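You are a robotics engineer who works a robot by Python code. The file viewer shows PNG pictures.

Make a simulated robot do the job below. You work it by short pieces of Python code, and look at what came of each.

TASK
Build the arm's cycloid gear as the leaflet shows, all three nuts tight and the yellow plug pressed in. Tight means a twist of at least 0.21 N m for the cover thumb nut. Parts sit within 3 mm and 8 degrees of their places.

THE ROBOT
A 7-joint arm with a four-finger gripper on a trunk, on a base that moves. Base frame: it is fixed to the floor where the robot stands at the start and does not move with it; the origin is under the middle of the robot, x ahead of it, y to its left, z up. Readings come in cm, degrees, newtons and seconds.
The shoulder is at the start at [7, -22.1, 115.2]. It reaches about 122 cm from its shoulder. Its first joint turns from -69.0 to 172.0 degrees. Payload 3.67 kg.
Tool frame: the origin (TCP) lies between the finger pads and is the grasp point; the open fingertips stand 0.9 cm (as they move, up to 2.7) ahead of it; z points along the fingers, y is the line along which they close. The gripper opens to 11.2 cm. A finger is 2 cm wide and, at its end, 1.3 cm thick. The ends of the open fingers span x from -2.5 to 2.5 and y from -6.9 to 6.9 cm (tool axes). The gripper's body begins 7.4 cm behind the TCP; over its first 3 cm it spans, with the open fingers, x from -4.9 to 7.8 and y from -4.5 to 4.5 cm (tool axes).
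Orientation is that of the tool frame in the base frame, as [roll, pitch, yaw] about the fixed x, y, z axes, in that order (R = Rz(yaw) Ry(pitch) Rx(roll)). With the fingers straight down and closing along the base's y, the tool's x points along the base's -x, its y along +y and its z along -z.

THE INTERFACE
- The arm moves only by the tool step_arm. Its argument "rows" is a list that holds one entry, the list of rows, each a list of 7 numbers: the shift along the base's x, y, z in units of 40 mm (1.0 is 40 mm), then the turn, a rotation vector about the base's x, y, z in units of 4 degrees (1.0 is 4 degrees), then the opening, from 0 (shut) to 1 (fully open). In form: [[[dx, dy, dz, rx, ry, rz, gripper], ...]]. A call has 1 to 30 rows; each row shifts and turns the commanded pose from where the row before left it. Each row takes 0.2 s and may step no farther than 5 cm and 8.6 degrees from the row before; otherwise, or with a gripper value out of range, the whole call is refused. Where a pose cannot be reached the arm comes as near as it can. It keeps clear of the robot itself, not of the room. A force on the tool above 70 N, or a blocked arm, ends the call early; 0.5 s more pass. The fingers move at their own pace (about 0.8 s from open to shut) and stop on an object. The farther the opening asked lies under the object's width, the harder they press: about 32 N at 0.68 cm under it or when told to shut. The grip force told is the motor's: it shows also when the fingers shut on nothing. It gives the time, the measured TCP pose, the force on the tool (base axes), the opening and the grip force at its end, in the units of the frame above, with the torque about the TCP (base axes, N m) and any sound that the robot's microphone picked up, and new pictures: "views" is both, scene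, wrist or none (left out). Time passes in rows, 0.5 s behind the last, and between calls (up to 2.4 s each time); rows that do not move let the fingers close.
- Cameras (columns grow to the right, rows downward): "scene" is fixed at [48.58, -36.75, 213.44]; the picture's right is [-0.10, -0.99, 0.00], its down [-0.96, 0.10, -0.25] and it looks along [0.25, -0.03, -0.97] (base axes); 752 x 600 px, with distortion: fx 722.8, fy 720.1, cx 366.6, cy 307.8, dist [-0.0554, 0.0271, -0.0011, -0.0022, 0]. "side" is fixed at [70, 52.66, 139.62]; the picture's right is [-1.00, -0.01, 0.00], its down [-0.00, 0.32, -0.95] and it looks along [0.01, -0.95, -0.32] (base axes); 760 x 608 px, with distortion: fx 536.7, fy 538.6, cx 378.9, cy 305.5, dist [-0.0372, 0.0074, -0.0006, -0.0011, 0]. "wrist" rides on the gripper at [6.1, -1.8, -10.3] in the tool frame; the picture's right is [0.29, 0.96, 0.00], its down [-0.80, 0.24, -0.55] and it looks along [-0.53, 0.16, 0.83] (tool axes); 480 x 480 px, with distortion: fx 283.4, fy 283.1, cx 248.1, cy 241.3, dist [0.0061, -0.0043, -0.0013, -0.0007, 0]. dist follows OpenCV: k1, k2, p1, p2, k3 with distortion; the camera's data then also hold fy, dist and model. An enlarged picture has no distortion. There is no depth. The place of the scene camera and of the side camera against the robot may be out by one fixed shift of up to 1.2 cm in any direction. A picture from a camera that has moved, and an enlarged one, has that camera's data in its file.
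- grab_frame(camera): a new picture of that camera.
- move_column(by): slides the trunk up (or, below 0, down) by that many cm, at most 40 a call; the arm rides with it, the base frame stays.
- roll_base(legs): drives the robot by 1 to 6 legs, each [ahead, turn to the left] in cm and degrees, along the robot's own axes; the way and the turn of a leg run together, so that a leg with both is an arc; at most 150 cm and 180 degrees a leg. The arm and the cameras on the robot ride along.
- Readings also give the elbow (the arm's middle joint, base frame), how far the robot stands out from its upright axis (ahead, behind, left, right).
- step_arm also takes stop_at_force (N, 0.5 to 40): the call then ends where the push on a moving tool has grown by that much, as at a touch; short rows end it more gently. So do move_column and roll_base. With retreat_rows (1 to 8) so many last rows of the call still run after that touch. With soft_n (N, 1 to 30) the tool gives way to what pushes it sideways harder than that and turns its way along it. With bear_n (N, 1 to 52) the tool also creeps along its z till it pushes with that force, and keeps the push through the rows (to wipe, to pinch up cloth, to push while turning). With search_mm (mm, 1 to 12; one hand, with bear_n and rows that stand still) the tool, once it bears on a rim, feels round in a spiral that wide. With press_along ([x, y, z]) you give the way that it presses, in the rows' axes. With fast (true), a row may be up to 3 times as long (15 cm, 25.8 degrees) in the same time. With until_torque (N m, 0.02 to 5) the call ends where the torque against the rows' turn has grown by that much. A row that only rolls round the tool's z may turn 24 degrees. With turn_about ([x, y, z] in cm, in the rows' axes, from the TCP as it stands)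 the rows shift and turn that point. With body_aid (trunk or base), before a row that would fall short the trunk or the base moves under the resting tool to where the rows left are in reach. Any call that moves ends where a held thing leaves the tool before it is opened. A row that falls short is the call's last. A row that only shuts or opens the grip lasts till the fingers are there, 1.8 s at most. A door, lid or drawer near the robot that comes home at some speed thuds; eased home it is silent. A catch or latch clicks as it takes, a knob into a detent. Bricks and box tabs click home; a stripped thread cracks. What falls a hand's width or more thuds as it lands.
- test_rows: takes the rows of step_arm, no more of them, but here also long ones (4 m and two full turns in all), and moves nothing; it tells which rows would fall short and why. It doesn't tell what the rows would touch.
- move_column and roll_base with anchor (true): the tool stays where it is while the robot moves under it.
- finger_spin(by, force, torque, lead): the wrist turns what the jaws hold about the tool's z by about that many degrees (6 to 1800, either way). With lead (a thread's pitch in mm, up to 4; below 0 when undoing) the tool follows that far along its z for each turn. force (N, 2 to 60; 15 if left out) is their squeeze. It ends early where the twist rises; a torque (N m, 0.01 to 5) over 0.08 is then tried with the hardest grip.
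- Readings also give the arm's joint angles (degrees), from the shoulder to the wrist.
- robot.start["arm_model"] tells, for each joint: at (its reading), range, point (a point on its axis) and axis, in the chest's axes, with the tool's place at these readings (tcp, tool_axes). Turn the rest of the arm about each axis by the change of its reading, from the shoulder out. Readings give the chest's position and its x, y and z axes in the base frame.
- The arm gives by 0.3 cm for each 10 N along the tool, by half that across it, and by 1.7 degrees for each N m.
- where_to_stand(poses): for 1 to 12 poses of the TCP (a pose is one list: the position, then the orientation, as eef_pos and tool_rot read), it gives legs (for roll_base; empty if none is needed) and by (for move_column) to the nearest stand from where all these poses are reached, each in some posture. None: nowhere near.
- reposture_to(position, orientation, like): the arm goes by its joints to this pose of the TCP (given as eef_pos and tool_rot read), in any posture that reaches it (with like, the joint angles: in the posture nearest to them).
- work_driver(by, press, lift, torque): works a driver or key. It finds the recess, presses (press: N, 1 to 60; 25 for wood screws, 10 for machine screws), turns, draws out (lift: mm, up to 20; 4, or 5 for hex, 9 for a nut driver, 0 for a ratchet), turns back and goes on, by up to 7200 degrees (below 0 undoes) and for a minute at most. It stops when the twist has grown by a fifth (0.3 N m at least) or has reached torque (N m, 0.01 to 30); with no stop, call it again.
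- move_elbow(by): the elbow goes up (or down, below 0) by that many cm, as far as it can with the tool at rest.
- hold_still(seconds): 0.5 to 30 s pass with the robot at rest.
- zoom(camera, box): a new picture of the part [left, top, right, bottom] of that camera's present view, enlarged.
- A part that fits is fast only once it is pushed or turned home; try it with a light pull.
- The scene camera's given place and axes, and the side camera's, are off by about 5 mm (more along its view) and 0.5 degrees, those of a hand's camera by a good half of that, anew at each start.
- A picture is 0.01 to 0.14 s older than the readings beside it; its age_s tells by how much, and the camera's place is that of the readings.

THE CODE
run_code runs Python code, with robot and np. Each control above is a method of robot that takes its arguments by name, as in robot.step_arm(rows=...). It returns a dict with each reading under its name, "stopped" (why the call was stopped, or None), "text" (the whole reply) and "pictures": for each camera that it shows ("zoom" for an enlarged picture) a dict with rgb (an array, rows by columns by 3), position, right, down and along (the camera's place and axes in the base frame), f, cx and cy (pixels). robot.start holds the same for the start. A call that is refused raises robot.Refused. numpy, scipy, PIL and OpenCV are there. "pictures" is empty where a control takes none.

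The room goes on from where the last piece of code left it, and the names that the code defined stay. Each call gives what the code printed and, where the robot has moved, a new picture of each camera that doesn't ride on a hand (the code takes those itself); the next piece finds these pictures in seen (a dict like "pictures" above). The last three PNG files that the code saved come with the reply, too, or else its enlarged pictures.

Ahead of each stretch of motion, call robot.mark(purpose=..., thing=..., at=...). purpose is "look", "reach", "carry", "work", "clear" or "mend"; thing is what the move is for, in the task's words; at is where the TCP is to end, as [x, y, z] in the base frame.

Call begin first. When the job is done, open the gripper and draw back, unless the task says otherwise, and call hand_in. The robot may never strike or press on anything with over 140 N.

Request:
begin()

```text
The code runs in /workdir/runs/start0.
clock: 0.0
eef_pos: [54.43, -49.28, 120.11]
tool_rot: [-179.9, -0.1, -179.9]
force: [-0.2, -0.3, 0.1]
ft_torque: [-0.01, -0.04, 0.01]
finger_gap: 11.2
grip_force: 0.0
joint angles: [168.1, -0.4, -33.8, 113.6, 8.3, -56.9, -37.7]
elbow: [20.93, -23.74, 165.6]
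trunk travel left (down, up): [-60.0, 24.0]
robot x, y, heading: [-0.07, 0.36, 0.1]
stands out: [61.3, 28.0, 30.0, 57.1]
chest position: [-0.01, -0.05, 115.13]
chest axes: [[1.0, 0.0, -0.0001], [0.0, 1.0, 0.0004], [0.0001, -0.0004, 1.0]]
at 0 s; pictures: scene, side
```

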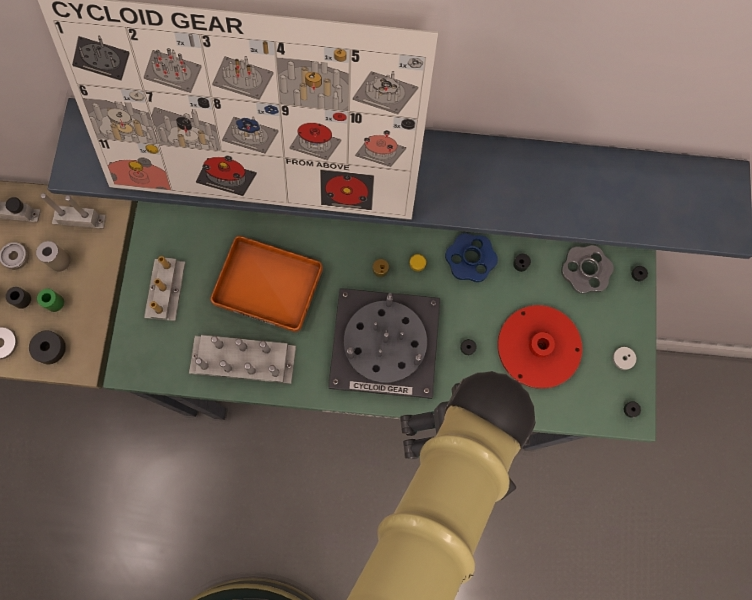

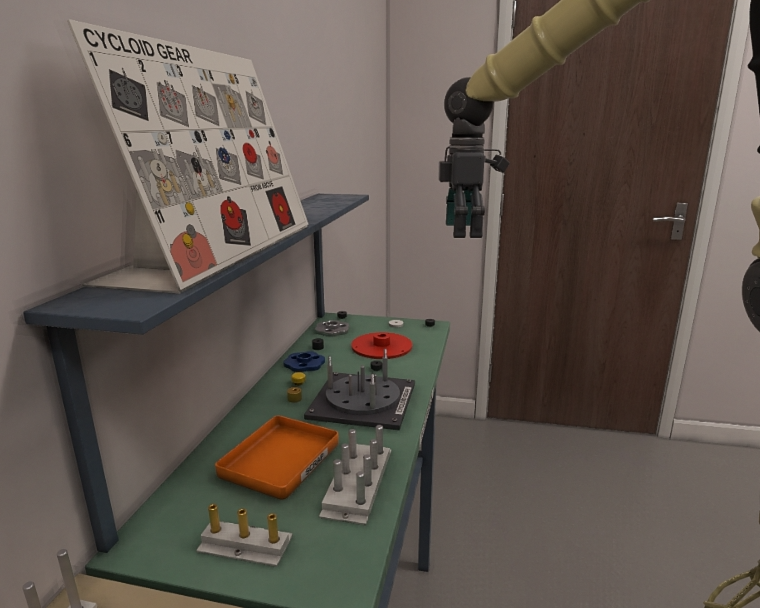

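```python
from PIL import Image
print(robot.start.keys())
print(robot.start['arm_model'])
for k,v in robot.start['pictures'].items(): print(k,{a:b for a,b in v.items() if a!='rgb'})
def zs(cam,box,name):
    r=robot.zoom(camera=cam,box=box)
    p=r['pictures']['zoom']
    Image.fromarray(p['rgb']).save(name)
    return p
p=zs('scene',[40,0,240,130],'a.png');print(p['rgb'].shape,{a:b for a,b in p.items() if a!='rgb'})
p=zs('scene',[240,10,440,140],'b.png')
p=zs('scene',[70,80,270,210],'c.png')
```

```text
dict_keys(['stopped', 'text', 'clock', 'eef_pos', 'tool_rot', 'force', 'ft_torque', 'finger_gap', 'grip_force', 'joint angles', 'elbow', 'trunk travel left (down, up)', 'robot x, y, heading', 'stands out', 'chest position', 'chest axes', 'pictures', 'arm_model'])
{'at': [168.05, -0.39, -33.77, 113.62, 8.29, -56.87, -37.68], 'range': [[-66.0, 170.0], [-23.0, 147.0], [-147.0, 147.0], [2.0, 144.0], [-164.0, 164.0], [-115.0, 115.0], [-172.0, 172.0]], 'point': [[6.99, -13.57, 0.01], [6.99, -22.1, 0.02], [10.21, -21.99, 15.28], [20.72, -23.77, 50.28], [32.79, -32.42, 44.92], [54.43, -49.14, 27.1], [54.43, -49.14, 21.6]], 'axis': [[0.0, -1.0, 0.0004], [0.9784, -0.0001, -0.2069], [0.2069, 0.0071, 0.9783], [0.5426, 0.8312, -0.1208], [0.663, -0.5122, -0.546], [-0.6113, -0.7914, 0.0001], [0.0005, -0.0005, -1.0]], 'slides': [False, False, False, False, False, False, False], 'tcp': [54.44, -49.15, 4.95], 'tool_axes': [[-1.0, 0.0, -0.0005], [0.0, 1.0, -0.0005], [0.0005, -0.0005, -1.0]]}
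scene {'position': array([ 48.58, -36.75, 213.44]), 'right': array([-0.1012, -0.9949,  0.    ]), 'down': array([-0.9624,  0.0979, -0.2535]), 'along': array([ 0.2522, -0.0256, -0.9673]), 'f': 722.8, 'cx': 366.6, 'cy': 307.8, 'fy': 720.1, 'dist': array([-0.0554,  0.0271, -0.0011, -0.0022,  0.    ]), 'model': 'radial', 'age_s': 0.033}
wrist {'position': array([ 48.49, -51.07, 130.43]), 'right': array([-2.876e-01,  9.577e-01, -2.000e-04]), 'down': array([0.7968, 0.2394, 0.5548]), 'along': array([ 0.5314,  0.1595, -0.832 ]), 'f': 283.4, 'cx': 248.1, 'cy': 241.3, 'fy': 283.1, 'dist': array([ 0.0061, -0.0043, -0.0013, -0.0007,  0.    ]), 'model': 'radial', 'age_s': 0.039}
side {'position': array([ 70.  ,  52.66, 139.62]), 'right': array([-1.    , -0.0094,  0.    ]), 'down': array([-0.003 ,  0.3225, -0.9466]), 'along': array([ 0.0089, -0.9465, -0.3225]), 'f': 536.7, 'cx': 378.9, 'cy': 305.5, 'fy': 538.6, 'dist': array([-0.0372,  0.0074, -0.0006, -0.0011,  0.    ]), 'model': 'radial', 'age_s': 0.043}
(599, 752, 3) {'position': array([ 48.58, -36.75, 213.44]), 'right': array([-0.1012, -0.9949,  0.    ]), 'down': array([-0.9624,  0.0979, -0.2535]), 'along': array([ 0.2522, -0.0256, -0.9673]), 'f': 2665.1, 'cx': 1219.7, 'cy': 1174.1, 'age_s': 0.033}
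at 0 s; pictures: a.png, b.png, c.png
```

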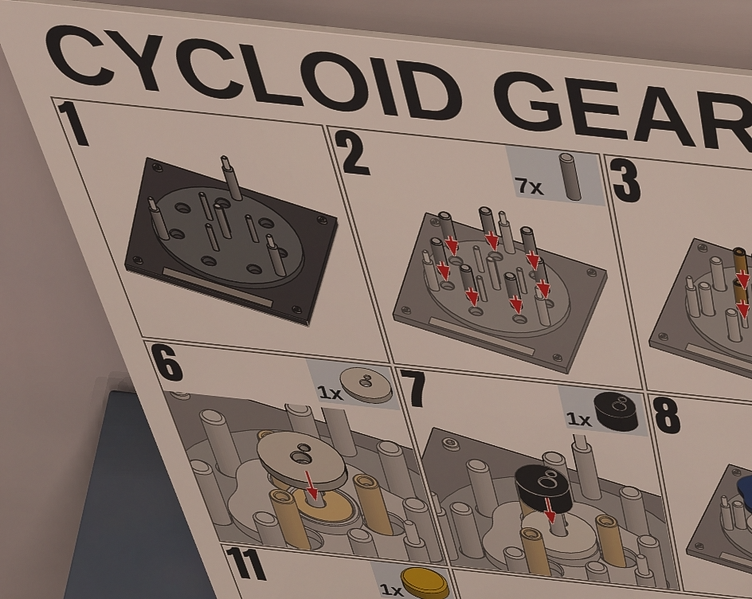

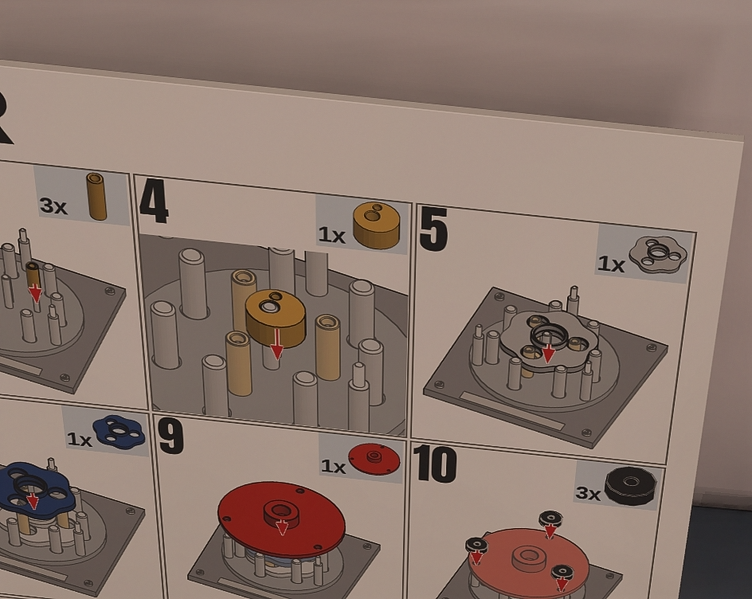

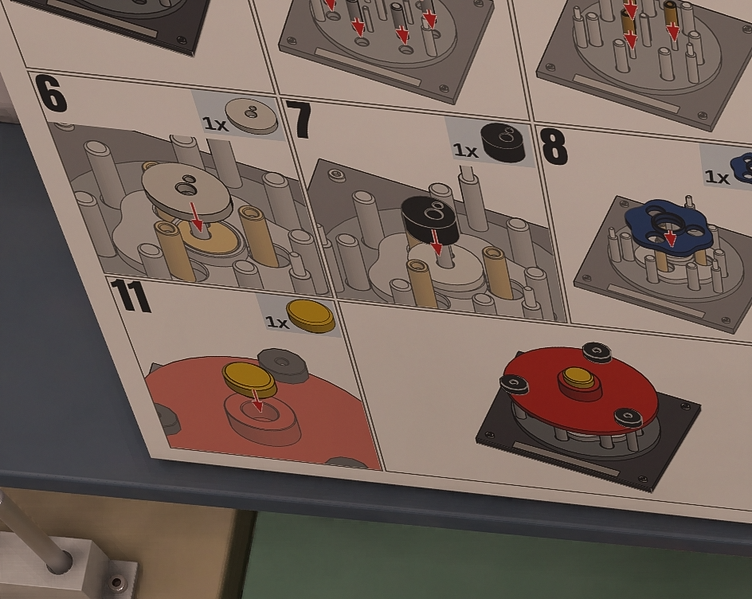

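```python
p=zs('scene',[270,38,360,110],'a.png')
p=zs('scene',[78,80,168,152],'b.png')
p=zs('scene',[140,85,230,157],'c.png')
```

```text
at 0 s; pictures: a.png, b.png, c.png
```

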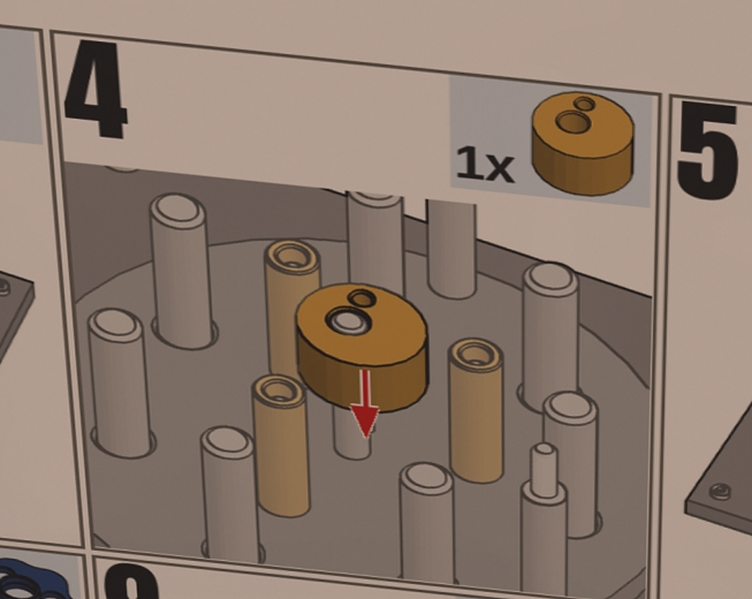

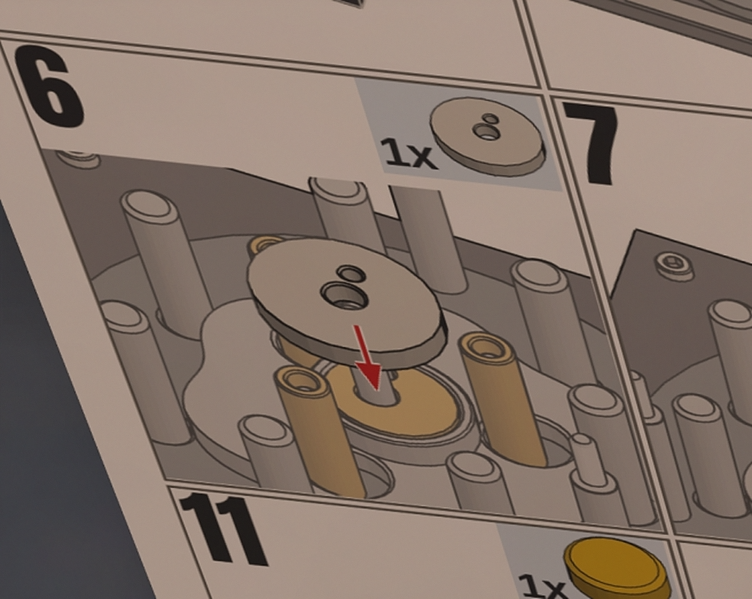

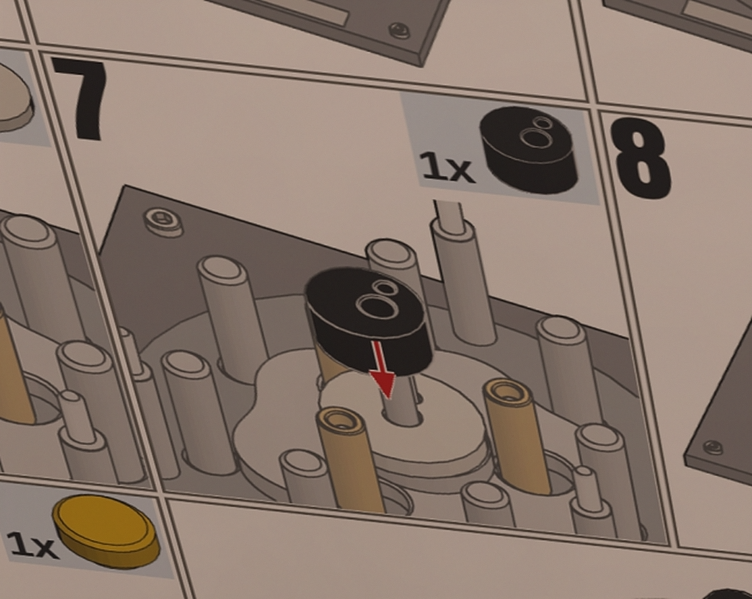

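```python
p=zs('scene',[340,45,430,117],'a.png')
p=zs('scene',[205,92,295,164],'b.png')
p=zs('scene',[280,140,400,220],'c.png')
```

```text
at 0 s; pictures: a.png, b.png, c.png
```

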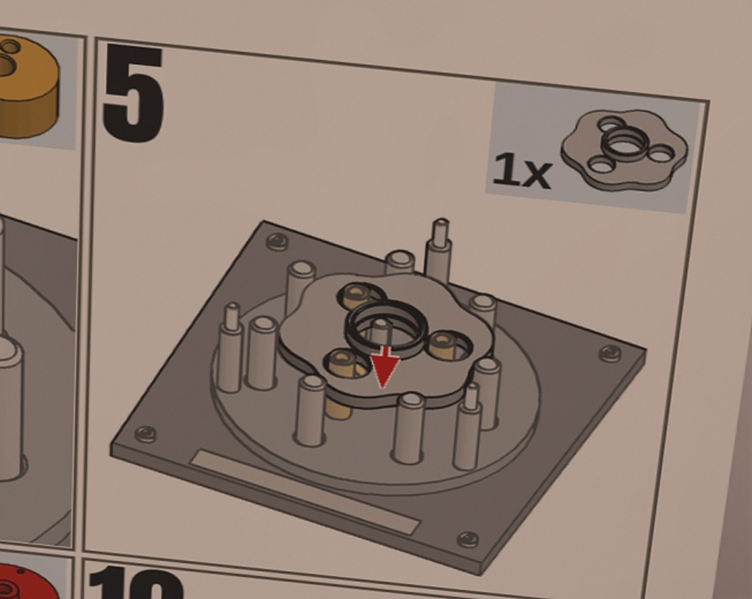

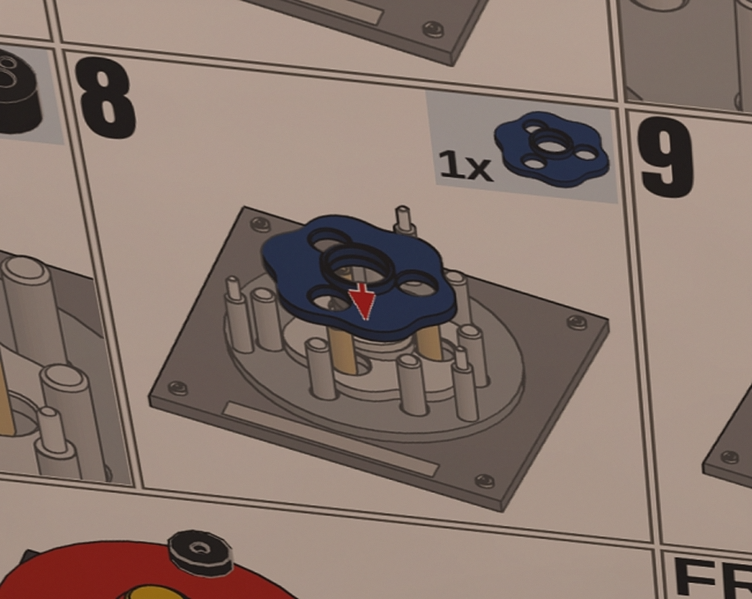

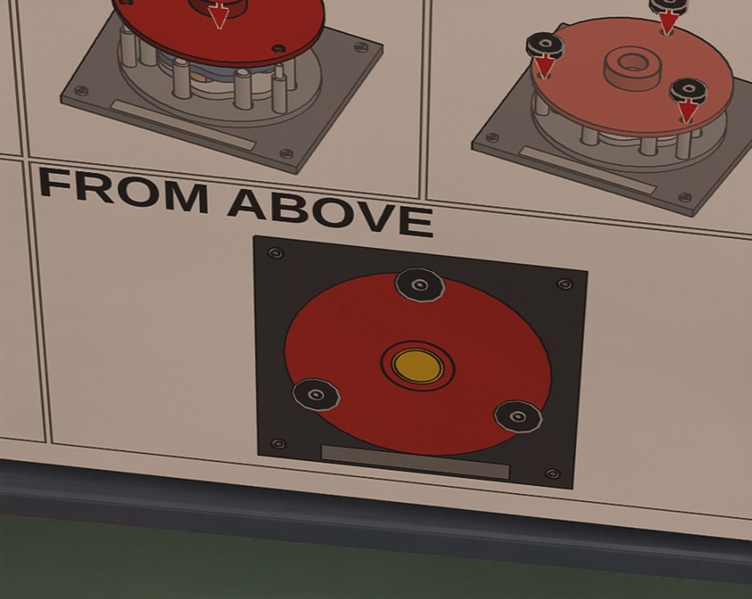

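```python
p=zs('scene',[315,280,465,400],'a.png')
p=zs('scene',[360,215,510,335],'b.png')
p=zs('scene',[500,230,660,358],'c.png')
```

```text
at 0 s; pictures: a.png, b.png, c.png
```

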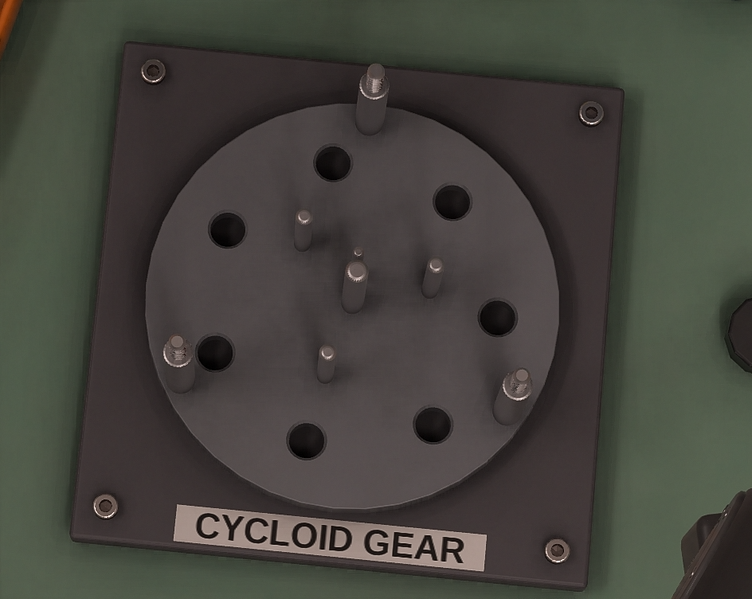

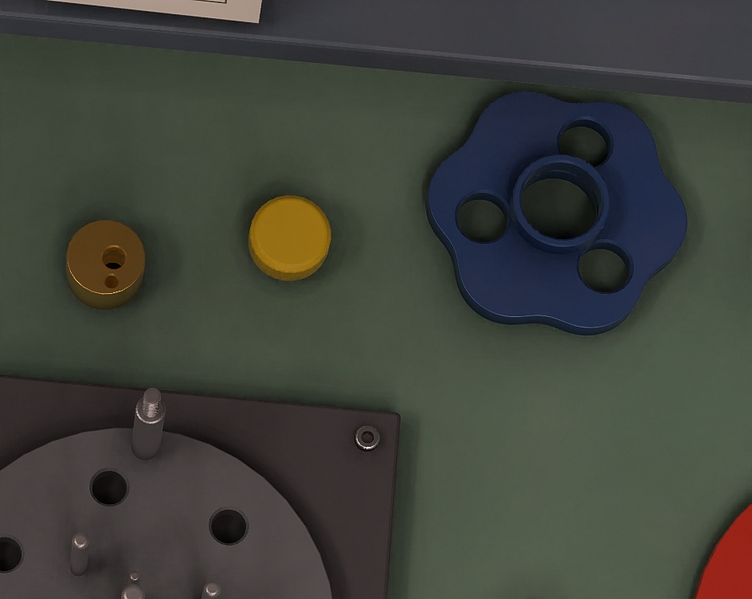

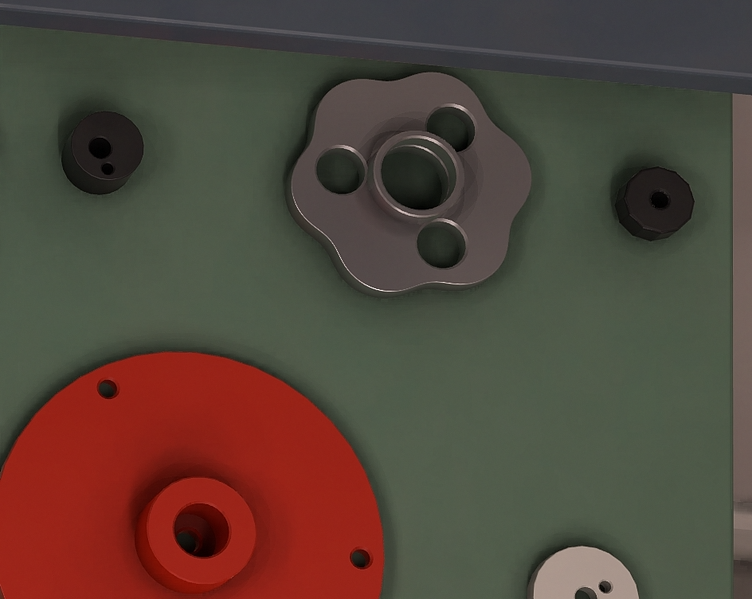

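```python
p=zs('scene',[135,245,315,390],'a.png')
p=zs('side',[280,320,430,440],'b.png')
p=zs('side',[190,410,400,578],'c.png')
```

```text
at 0 s; pictures: a.png, b.png, c.png
```

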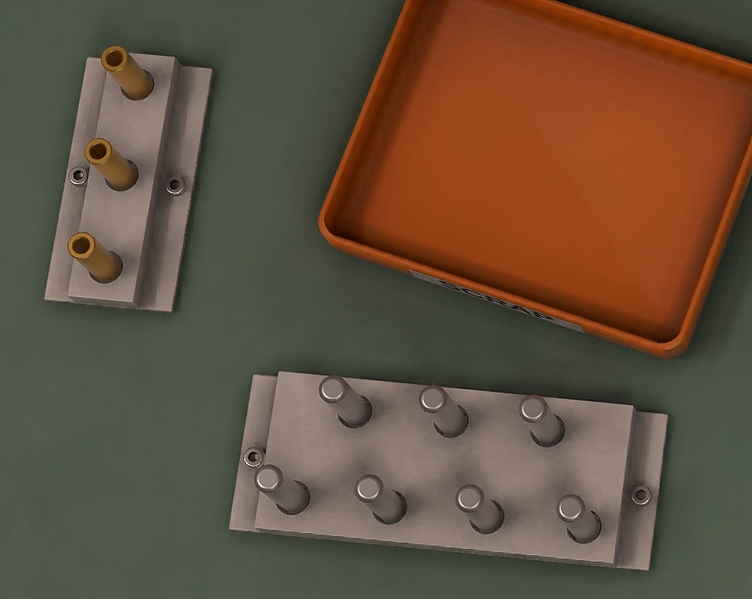

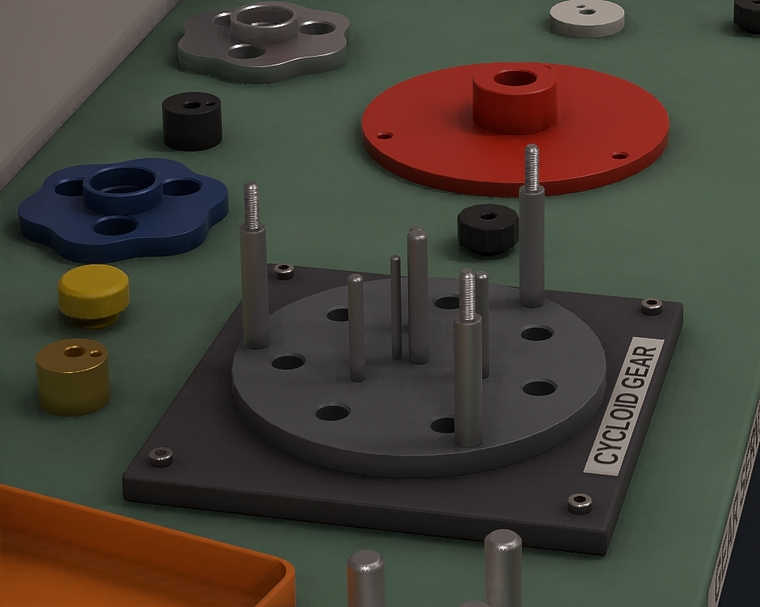

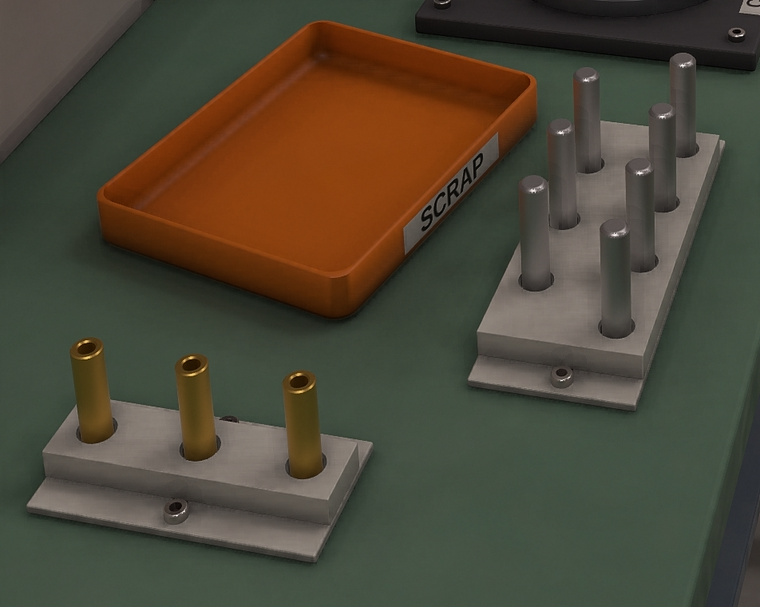

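```python
p=zs('scene',[490,295,660,430],'a.png')
p=zs('side',[300,280,450,400],'b.png')
r=robot.grab_frame(camera='wrist'); Image.fromarray(r['pictures']['wrist']['rgb']).resize((960,960)).save('c.png')
```

```text
at 0 s; pictures: a.png, b.png, c.png
```

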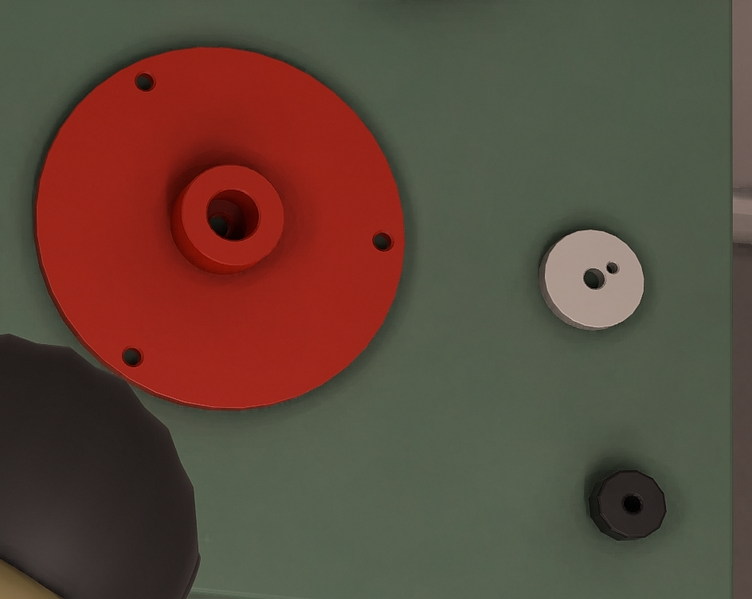

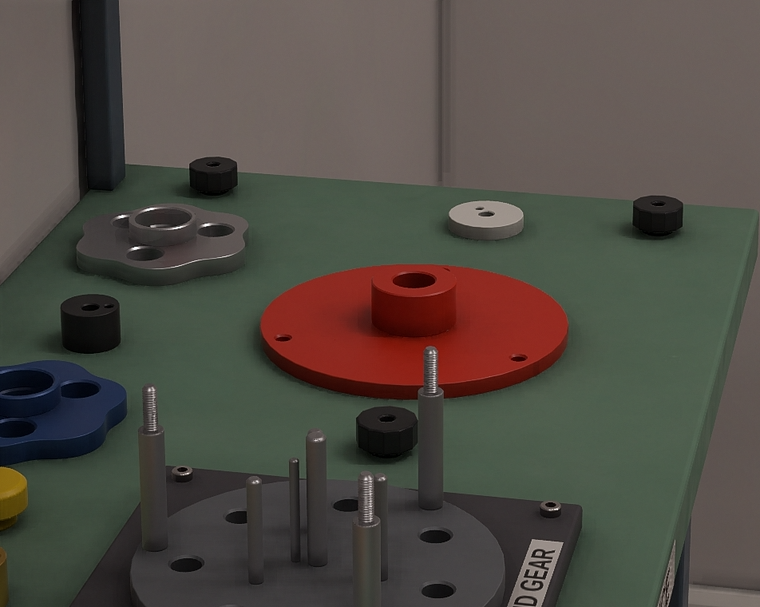

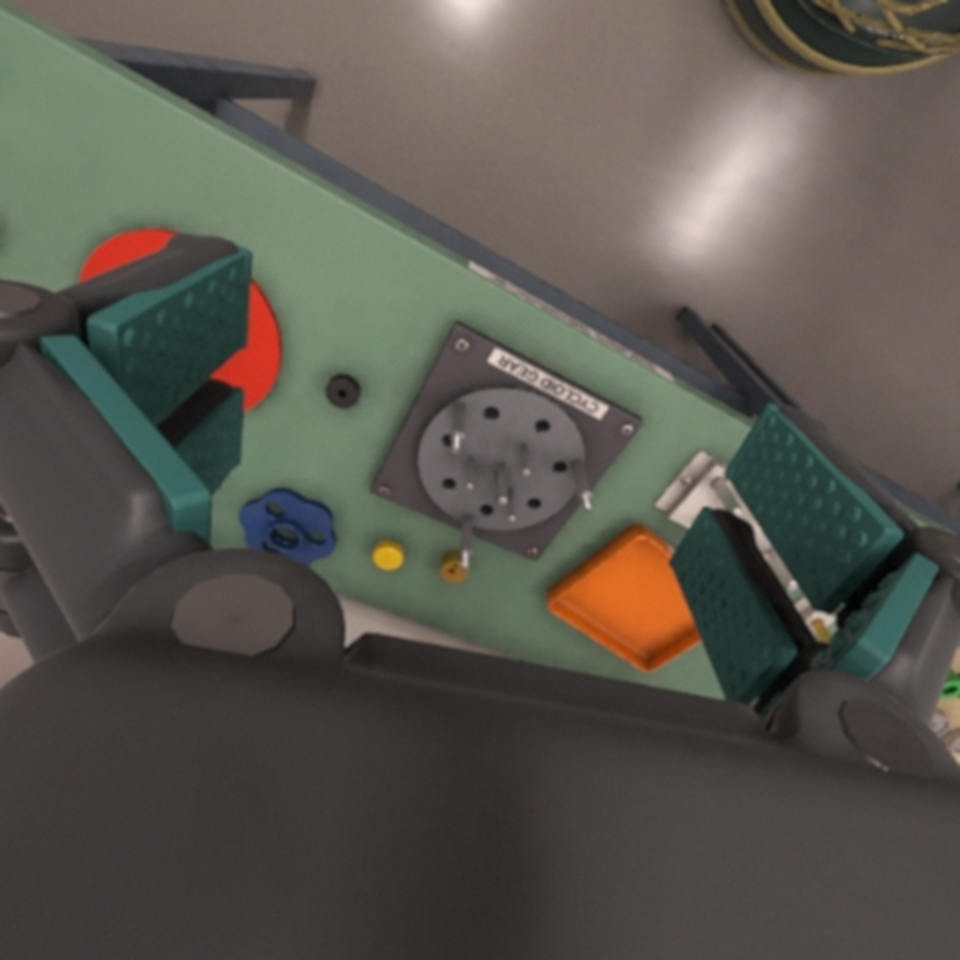

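```python
p=zs('side',[410,130,540,245],'a.png')
p=zs('wrist',[0,90,200,290],'b.png')
p=zs('wrist',[290,180,480,370],'c.png')
print(p['rgb'].shape)
```

```text
(480, 480, 3)
at 0 s; pictures: a.png, b.png, c.png
```

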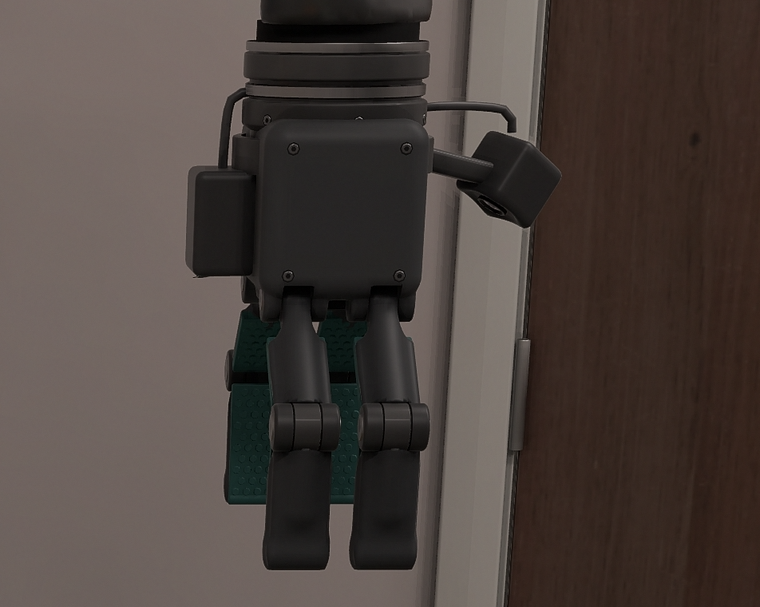

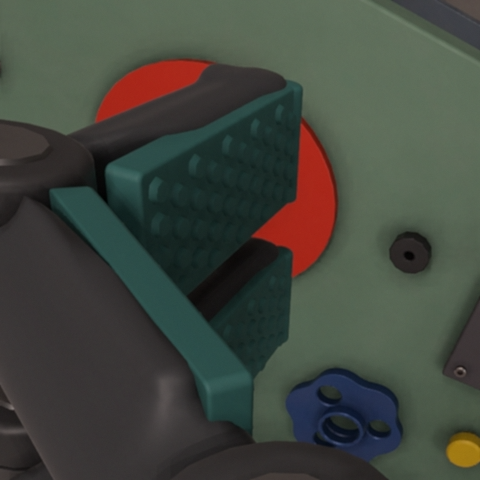

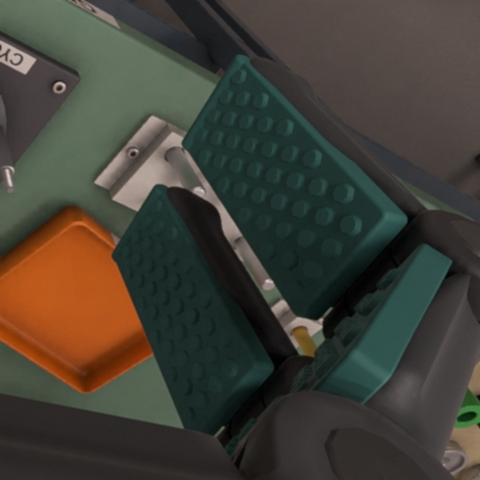

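```python
import cv2
from scipy.spatial.transform import Rotation as Rot
from scipy.optimize import least_squares
def camR(p): 
    R=np.array([p['right'],p['down'],p['along']],float)
    U,S,Vt=np.linalg.svd(R); return U@Vt
def ray(p,u,v):
    fx=p['f'];fy=p.get('fy',fx)
    if 'dist' in p and p['dist'] is not None:
        K=np.array([[fx,0,p['cx']],[0,fy,p['cy']],[0,0,1]])
        xy=cv2.undistortPoints(np.array([[[u,v]]],float),K,np.array(p['dist'],float))[0,0]
    else: xy=np.array([(u-p['cx'])/fx,(v-p['cy'])/fy])
    d=camR(p).T@np.array([xy[0],xy[1],1.]); return np.array(p['position'],float),d/np.linalg.norm(d)
def proj(p,X):
    X=np.atleast_2d(np.array(X,float))
    c=(X-np.array(p['position']))@camR(p).T
    x=c[:,0]/c[:,2];y=c[:,1]/c[:,2]
    if 'dist' in p and p['dist'] is not None:
        k1,k2,p1,p2,k3=p['dist'];r2=x*x+y*y;g=1+k1*r2+k2*r2*r2+k3*r2**3
        x,y=x*g+2*p1*x*y+p2*(r2+2*x*x),y*g+p1*(r2+2*y*y)+2*p2*x*y
    return np.stack([p['f']*x+p['cx'],p.get('fy',p['f'])*y+p['cy']],1)
def onz(p,u,v,z):
    o,d=ray(p,u,v);return o+d*(z-o[2])/d[2]
def tri(obs):
    A=np.zeros((3,3));b=np.zeros(3)
    for p,u,v in obs:
        o,d=ray(p,u,v);M=np.eye(3)-np.outer(d,d);A+=M;b+=M@o
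    X=np.linalg.solve(A,b)
    e=[np.linalg.norm(np.cross(X-ray(p,u,v)[0],ray(p,u,v)[1])) for p,u,v in obs]
    return X,np.round(e,2)
np.set_printoptions(precision=3,suppress=True,linewidth=150)
def Z(cam,box): return robot.zoom(camera=cam,box=box)['pictures']['zoom']
S1=Z('scene',[315,280,465,400]);D1=Z('side',[280,320,430,440])
S2=Z('scene',[135,245,315,390]);D2=Z('side',[190,410,400,578])
S3=Z('scene',[490,295,660,430]);D3=Z('side',[300,280,450,400])
S4=Z('scene',[360,215,510,335]);S5=Z('scene',[500,230,660,358])
pairs={'shaft':(S1,356,271,D1,417,230),'studF':(S1,375,71,D1,251,184),'studL':(S1,177,342,D1,468,272),'studR':(S1,521,376,D1,532,147),
'op1':(S1,304,216,D1,356,276),'op3':(S1,328,352,D1,482,273),'key':(S1,358,252,D1,396,257),
'boltFL':(S1,153,70,D1,161,453),'boltNL':(S1,105,505,D1,580,499),'boltNR':(S1,557,550,D1,651,303),'boltFR':(S1,592,112,D1,284,268),
'h1':(S1,333,162,D1,289,361),'h2':(S1,227,230,D1,333,411),'h4':(S1,307,441,D1,540,387),'h5':(S1,433,425,D1,537,333),
'sl1':(S2,114,59,D2,87,346),'sl2':(S2,98,151,D2,192,363),'sl3':(S2,81,245,D2,300,380),
'p1':(S2,331,388,D2,534,182),'p2':(S2,433,398,D2,561,125),'p3':(S2,533,408,D2,586,73),'p4':(S2,267,477,D2,616,227),'p5':(S2,368,487,D2,640,165),'p6':(S2,470,497,D2,662,110),'p7':(S2,571,507,D2,683,59),
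'cover':(S3,233,215,D3,414,280),'white':(S3,594,279,D3,486,213),'nutA':(S3,632,503,D3,658,202),'nutB':(S5,660,199,D3,213,163),'blk':(S5,100,147,D3,90,306),'grey':(S5,418,174,D3,162,216),
'brass':(S4,114,257,D1,76,351),'plug':(S4,290,235,D1,94,280),'blue':(S4,561,202,D1,124,181)}
for k,v in pairs.items():
    X,e=tri([v[:3],v[3:]]);print(k,X,e)
```

```text
shaft [ 74.34  -42.674  94.809] [0.22 0.22]
studF [ 80.874 -44.01   96.135] [0.24 0.24]
studL [ 72.244 -36.409  96.091] [0.23 0.23]
studR [ 69.918 -47.669  96.146] [0.24 0.24]
op1 [ 76.669 -41.167  93.587] [0.26 0.26]
op3 [ 71.856 -41.476  93.58 ] [0.26 0.26]
key [ 75.221 -42.874  93.571] [0.26 0.26]
boltFL [ 83.773 -36.494  88.576] [0.29 0.29]
boltNL [ 68.201 -33.309  88.582] [0.26 0.26]
boltNR [ 64.997 -48.87   88.613] [0.29 0.29]
boltFR [ 80.554 -52.082  88.61 ] [0.33 0.33]
h1 [ 79.515 -42.567  89.213] [0.31 0.31]
h2 [ 77.465 -38.55   89.219] [0.26 0.26]
h4 [ 69.627 -40.575  89.175] [0.27 0.27]
h5 [ 69.735 -45.031  89.192] [0.28 0.28]
sl1 [92.488 -4.745 92.307] [0.18 0.18]
sl2 [88.428 -3.926 92.264] [0.19 0.19]
sl3 [84.341 -3.084 92.258] [0.19 0.19]
p1 [ 76.811 -13.509  93.321] [0.2 0.2]
p2 [ 75.987 -17.68   93.265] [0.19 0.19]
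p3 [ 75.146 -21.774  93.275] [0.19 0.19]
p4 [ 73.353 -10.687  93.24 ] [0.2 0.2]
p5 [ 72.521 -14.804  93.262] [0.19 0.19]
p6 [ 71.69  -18.942  93.213] [0.19 0.19]
p7 [ 70.83  -23.043  93.243] [0.21 0.21]
cover [ 70.777 -70.064  90.109] [0.34 0.34]
white [ 66.993 -84.746  88.098] [0.38 0.38]
nutA [ 57.811 -84.162  88.971] [0.41 0.41]
nutB [ 82.171 -90.363  88.95 ] [0.4 0.4]
blk [ 86.477 -68.872  89.2  ] [0.35 0.35]
grey [ 84.103 -81.031  89.279] [0.35 0.35]
brass [ 88.098 -43.681  89.04 ] [0.33 0.33]
plug [ 88.342 -50.167  88.953] [0.3 0.3]
blue [ 88.532 -60.171  89.016] [0.35 0.35]
at 0 s; pictures: 028_zoom.png, 029_zoom.png, 030_zoom.png
```

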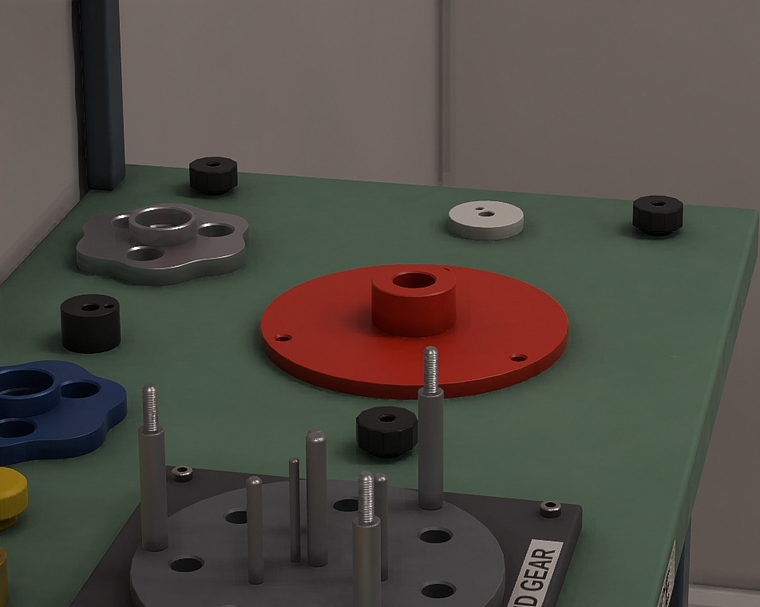

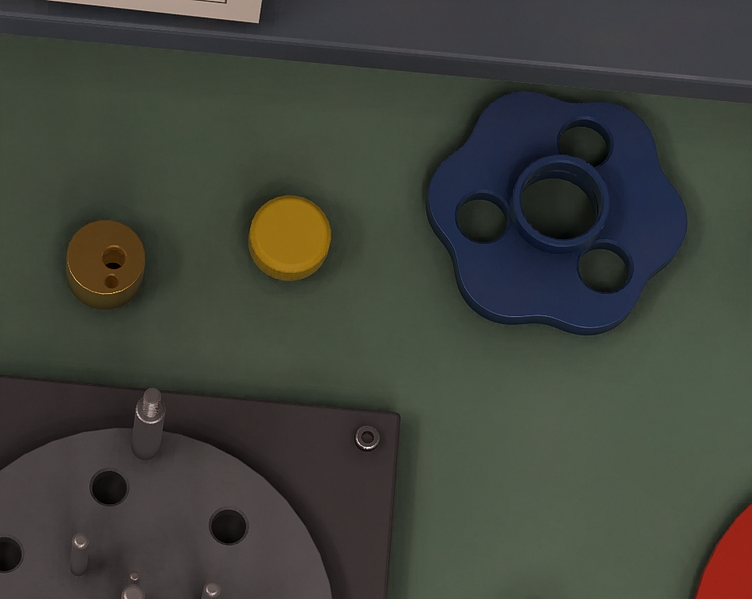

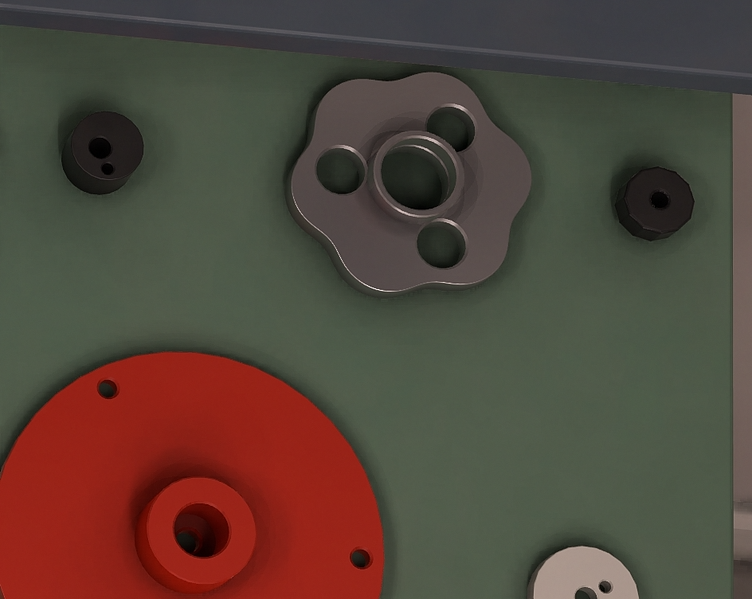

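```python
SC=robot.start['pictures']['scene'];SD=robot.start['pictures']['side']
for k,v in {'shelfFL':(49,190,141,320),'shelfFR':(751,252,369,196),'leafBL':(110,187,182,289),'leafBR':(411,218,305,225),'leafTR':(437,33,251,60),'tabNR':(655,439,450,322)}.items():
    print(k,*tri([(SC,v[0],v[1]),(SD,v[2],v[3])]))
print(robot.where_to_stand(poses=[[74,-42.6,95,180,0,180],[92,-5,91,180,0,180],[82,-90,88,180,0,180],[58,-84,88,180,0,180],[88,-60,88,180,0,180]])['text'])
print(robot.start['text'])
```

```text
shelfFL [ 94.099   3.059 121.092] [0.06 0.06]
shelfFR [ 74.555 -92.332 121.18 ] [0.58 0.58]
leafBL [ 93.198  -5.732 121.677] [0.09 0.09]
leafBR [ 84.613 -46.477 121.543] [0.07 0.07]
leafTR [ 93.186 -48.504 150.038] [0.01 0.01]
tabNR [ 52.126 -87.654  87.131] [0.65 0.65]
legs: [[0.0, -45.0], [21.21, 0.0], [0.0, 45.0]]
by: 0.0
clock: 0.0
eef_pos: [54.43, -49.28, 120.11]
tool_rot: [-179.9, -0.1, -179.9]
force: [-0.2, -0.3, 0.1]
ft_torque: [-0.01, -0.04, 0.01]
finger_gap: 11.2
grip_force: 0.0
joint angles: [168.1, -0.4, -33.8, 113.6, 8.3, -56.9, -37.7]
elbow: [20.93, -23.74, 165.6]
trunk travel left (down, up): [-60.0, 24.0]
robot x, y, heading: [-0.07, 0.36, 0.1]
stands out: [61.3, 28.0, 30.0, 57.1]
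chest position: [-0.01, -0.05, 115.13]
chest axes: [[1.0, 0.0, -0.0001], [0.0, 1.0, 0.0004], [0.0001, -0.0004, 1.0]]
at 0 s; pictures: scene, side
```

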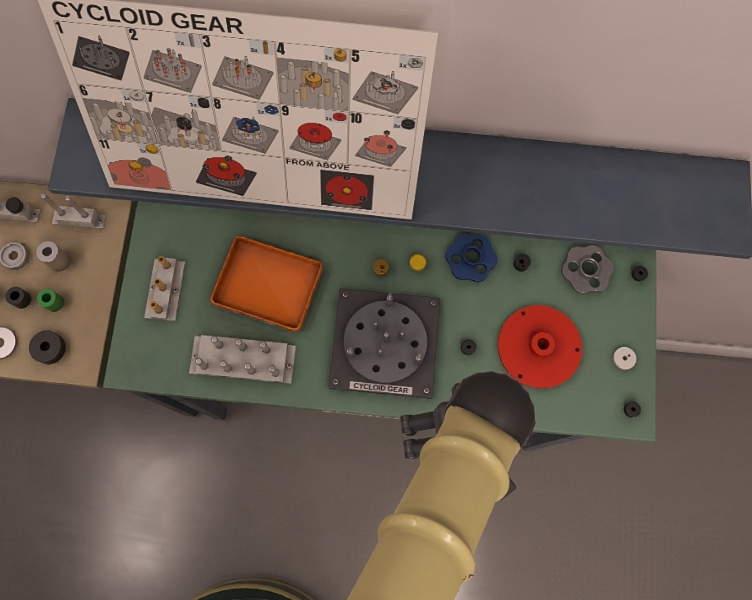

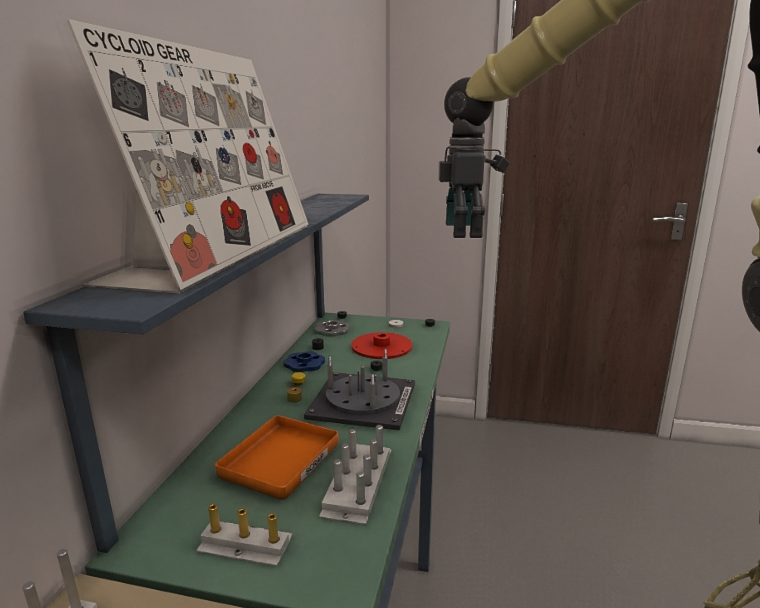

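```python
import pickle
def ZC(cam,X,mag=6.0):
    base=robot.grab_frame(camera=cam)['pictures'][cam] if cam=='wrist' else (SC if cam=='scene' else SD)
    u,v=proj(base,X)[0]; H,W=base['rgb'].shape[:2]
    w=W/mag/2;h=H/mag/2
    u=np.clip(u,w,W-w);v=np.clip(v,h,H-h)
    return Z(cam,[float(u-w),float(v-h),float(u+w),float(v+h)])
def show(p,name,box=None,scale=2,gamma=1.0,marks=None,grid=False):
    im=p['rgb'] if isinstance(p,dict) else p
    if box is None: box=[0,0,im.shape[1],im.shape[0]]
    box=[int(b) for b in box]
    box=[max(0,box[0]),max(0,box[1]),min(im.shape[1],box[2]),min(im.shape[0],box[3])]
    c=im[box[1]:box[3],box[0]:box[2]].astype(np.float32)/255
    c=np.clip(cv2.resize(c,None,fx=scale,fy=scale,interpolation=cv2.INTER_CUBIC),0,1)**gamma
    c=np.ascontiguousarray((c*255).astype(np.uint8))
    if marks is not None:
        for m in np.atleast_2d(marks):
            q=((m[0]-box[0]+.5)*scale-.5,(m[1]-box[1]+.5)*scale-.5)
            if abs(q[0])<5000 and abs(q[1])<5000: cv2.circle(c,(int(round(q[0]*16)),int(round(q[1]*16))),16,(0,255,0),-1,cv2.LINE_AA,4)
    if name: Image.fromarray(c).save(name)
    return c
REF={}
P0={'base':[74.35,-42.69,91],'rack':[73.9,-17,91],'sleeves':[88.4,-3.9,90],'brass':[88.2,-47,88.5],'blue':[87.5,-63.5,88.5],'grey':[83.5,-84,88.5],'cover':[70.8,-70,88.5],'white':[62.4,-84.5,88],'nutC':[72.5,-57,88.5]}
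for k,X in P0.items():
    REF['sc_'+k]=ZC('scene',X);REF['sd_'+k]=ZC('side',X)
pickle.dump(REF,open('ref.pkl','wb'))
show(REF['sc_base'],'a.png',gamma=0.7);show(REF['sd_base'],'b.png',gamma=0.7);show(REF['sd_rack'],'c.png',gamma=0.7,scale=1.5)
```

```text
at 0 s; pictures: a.png, b.png, c.png
```

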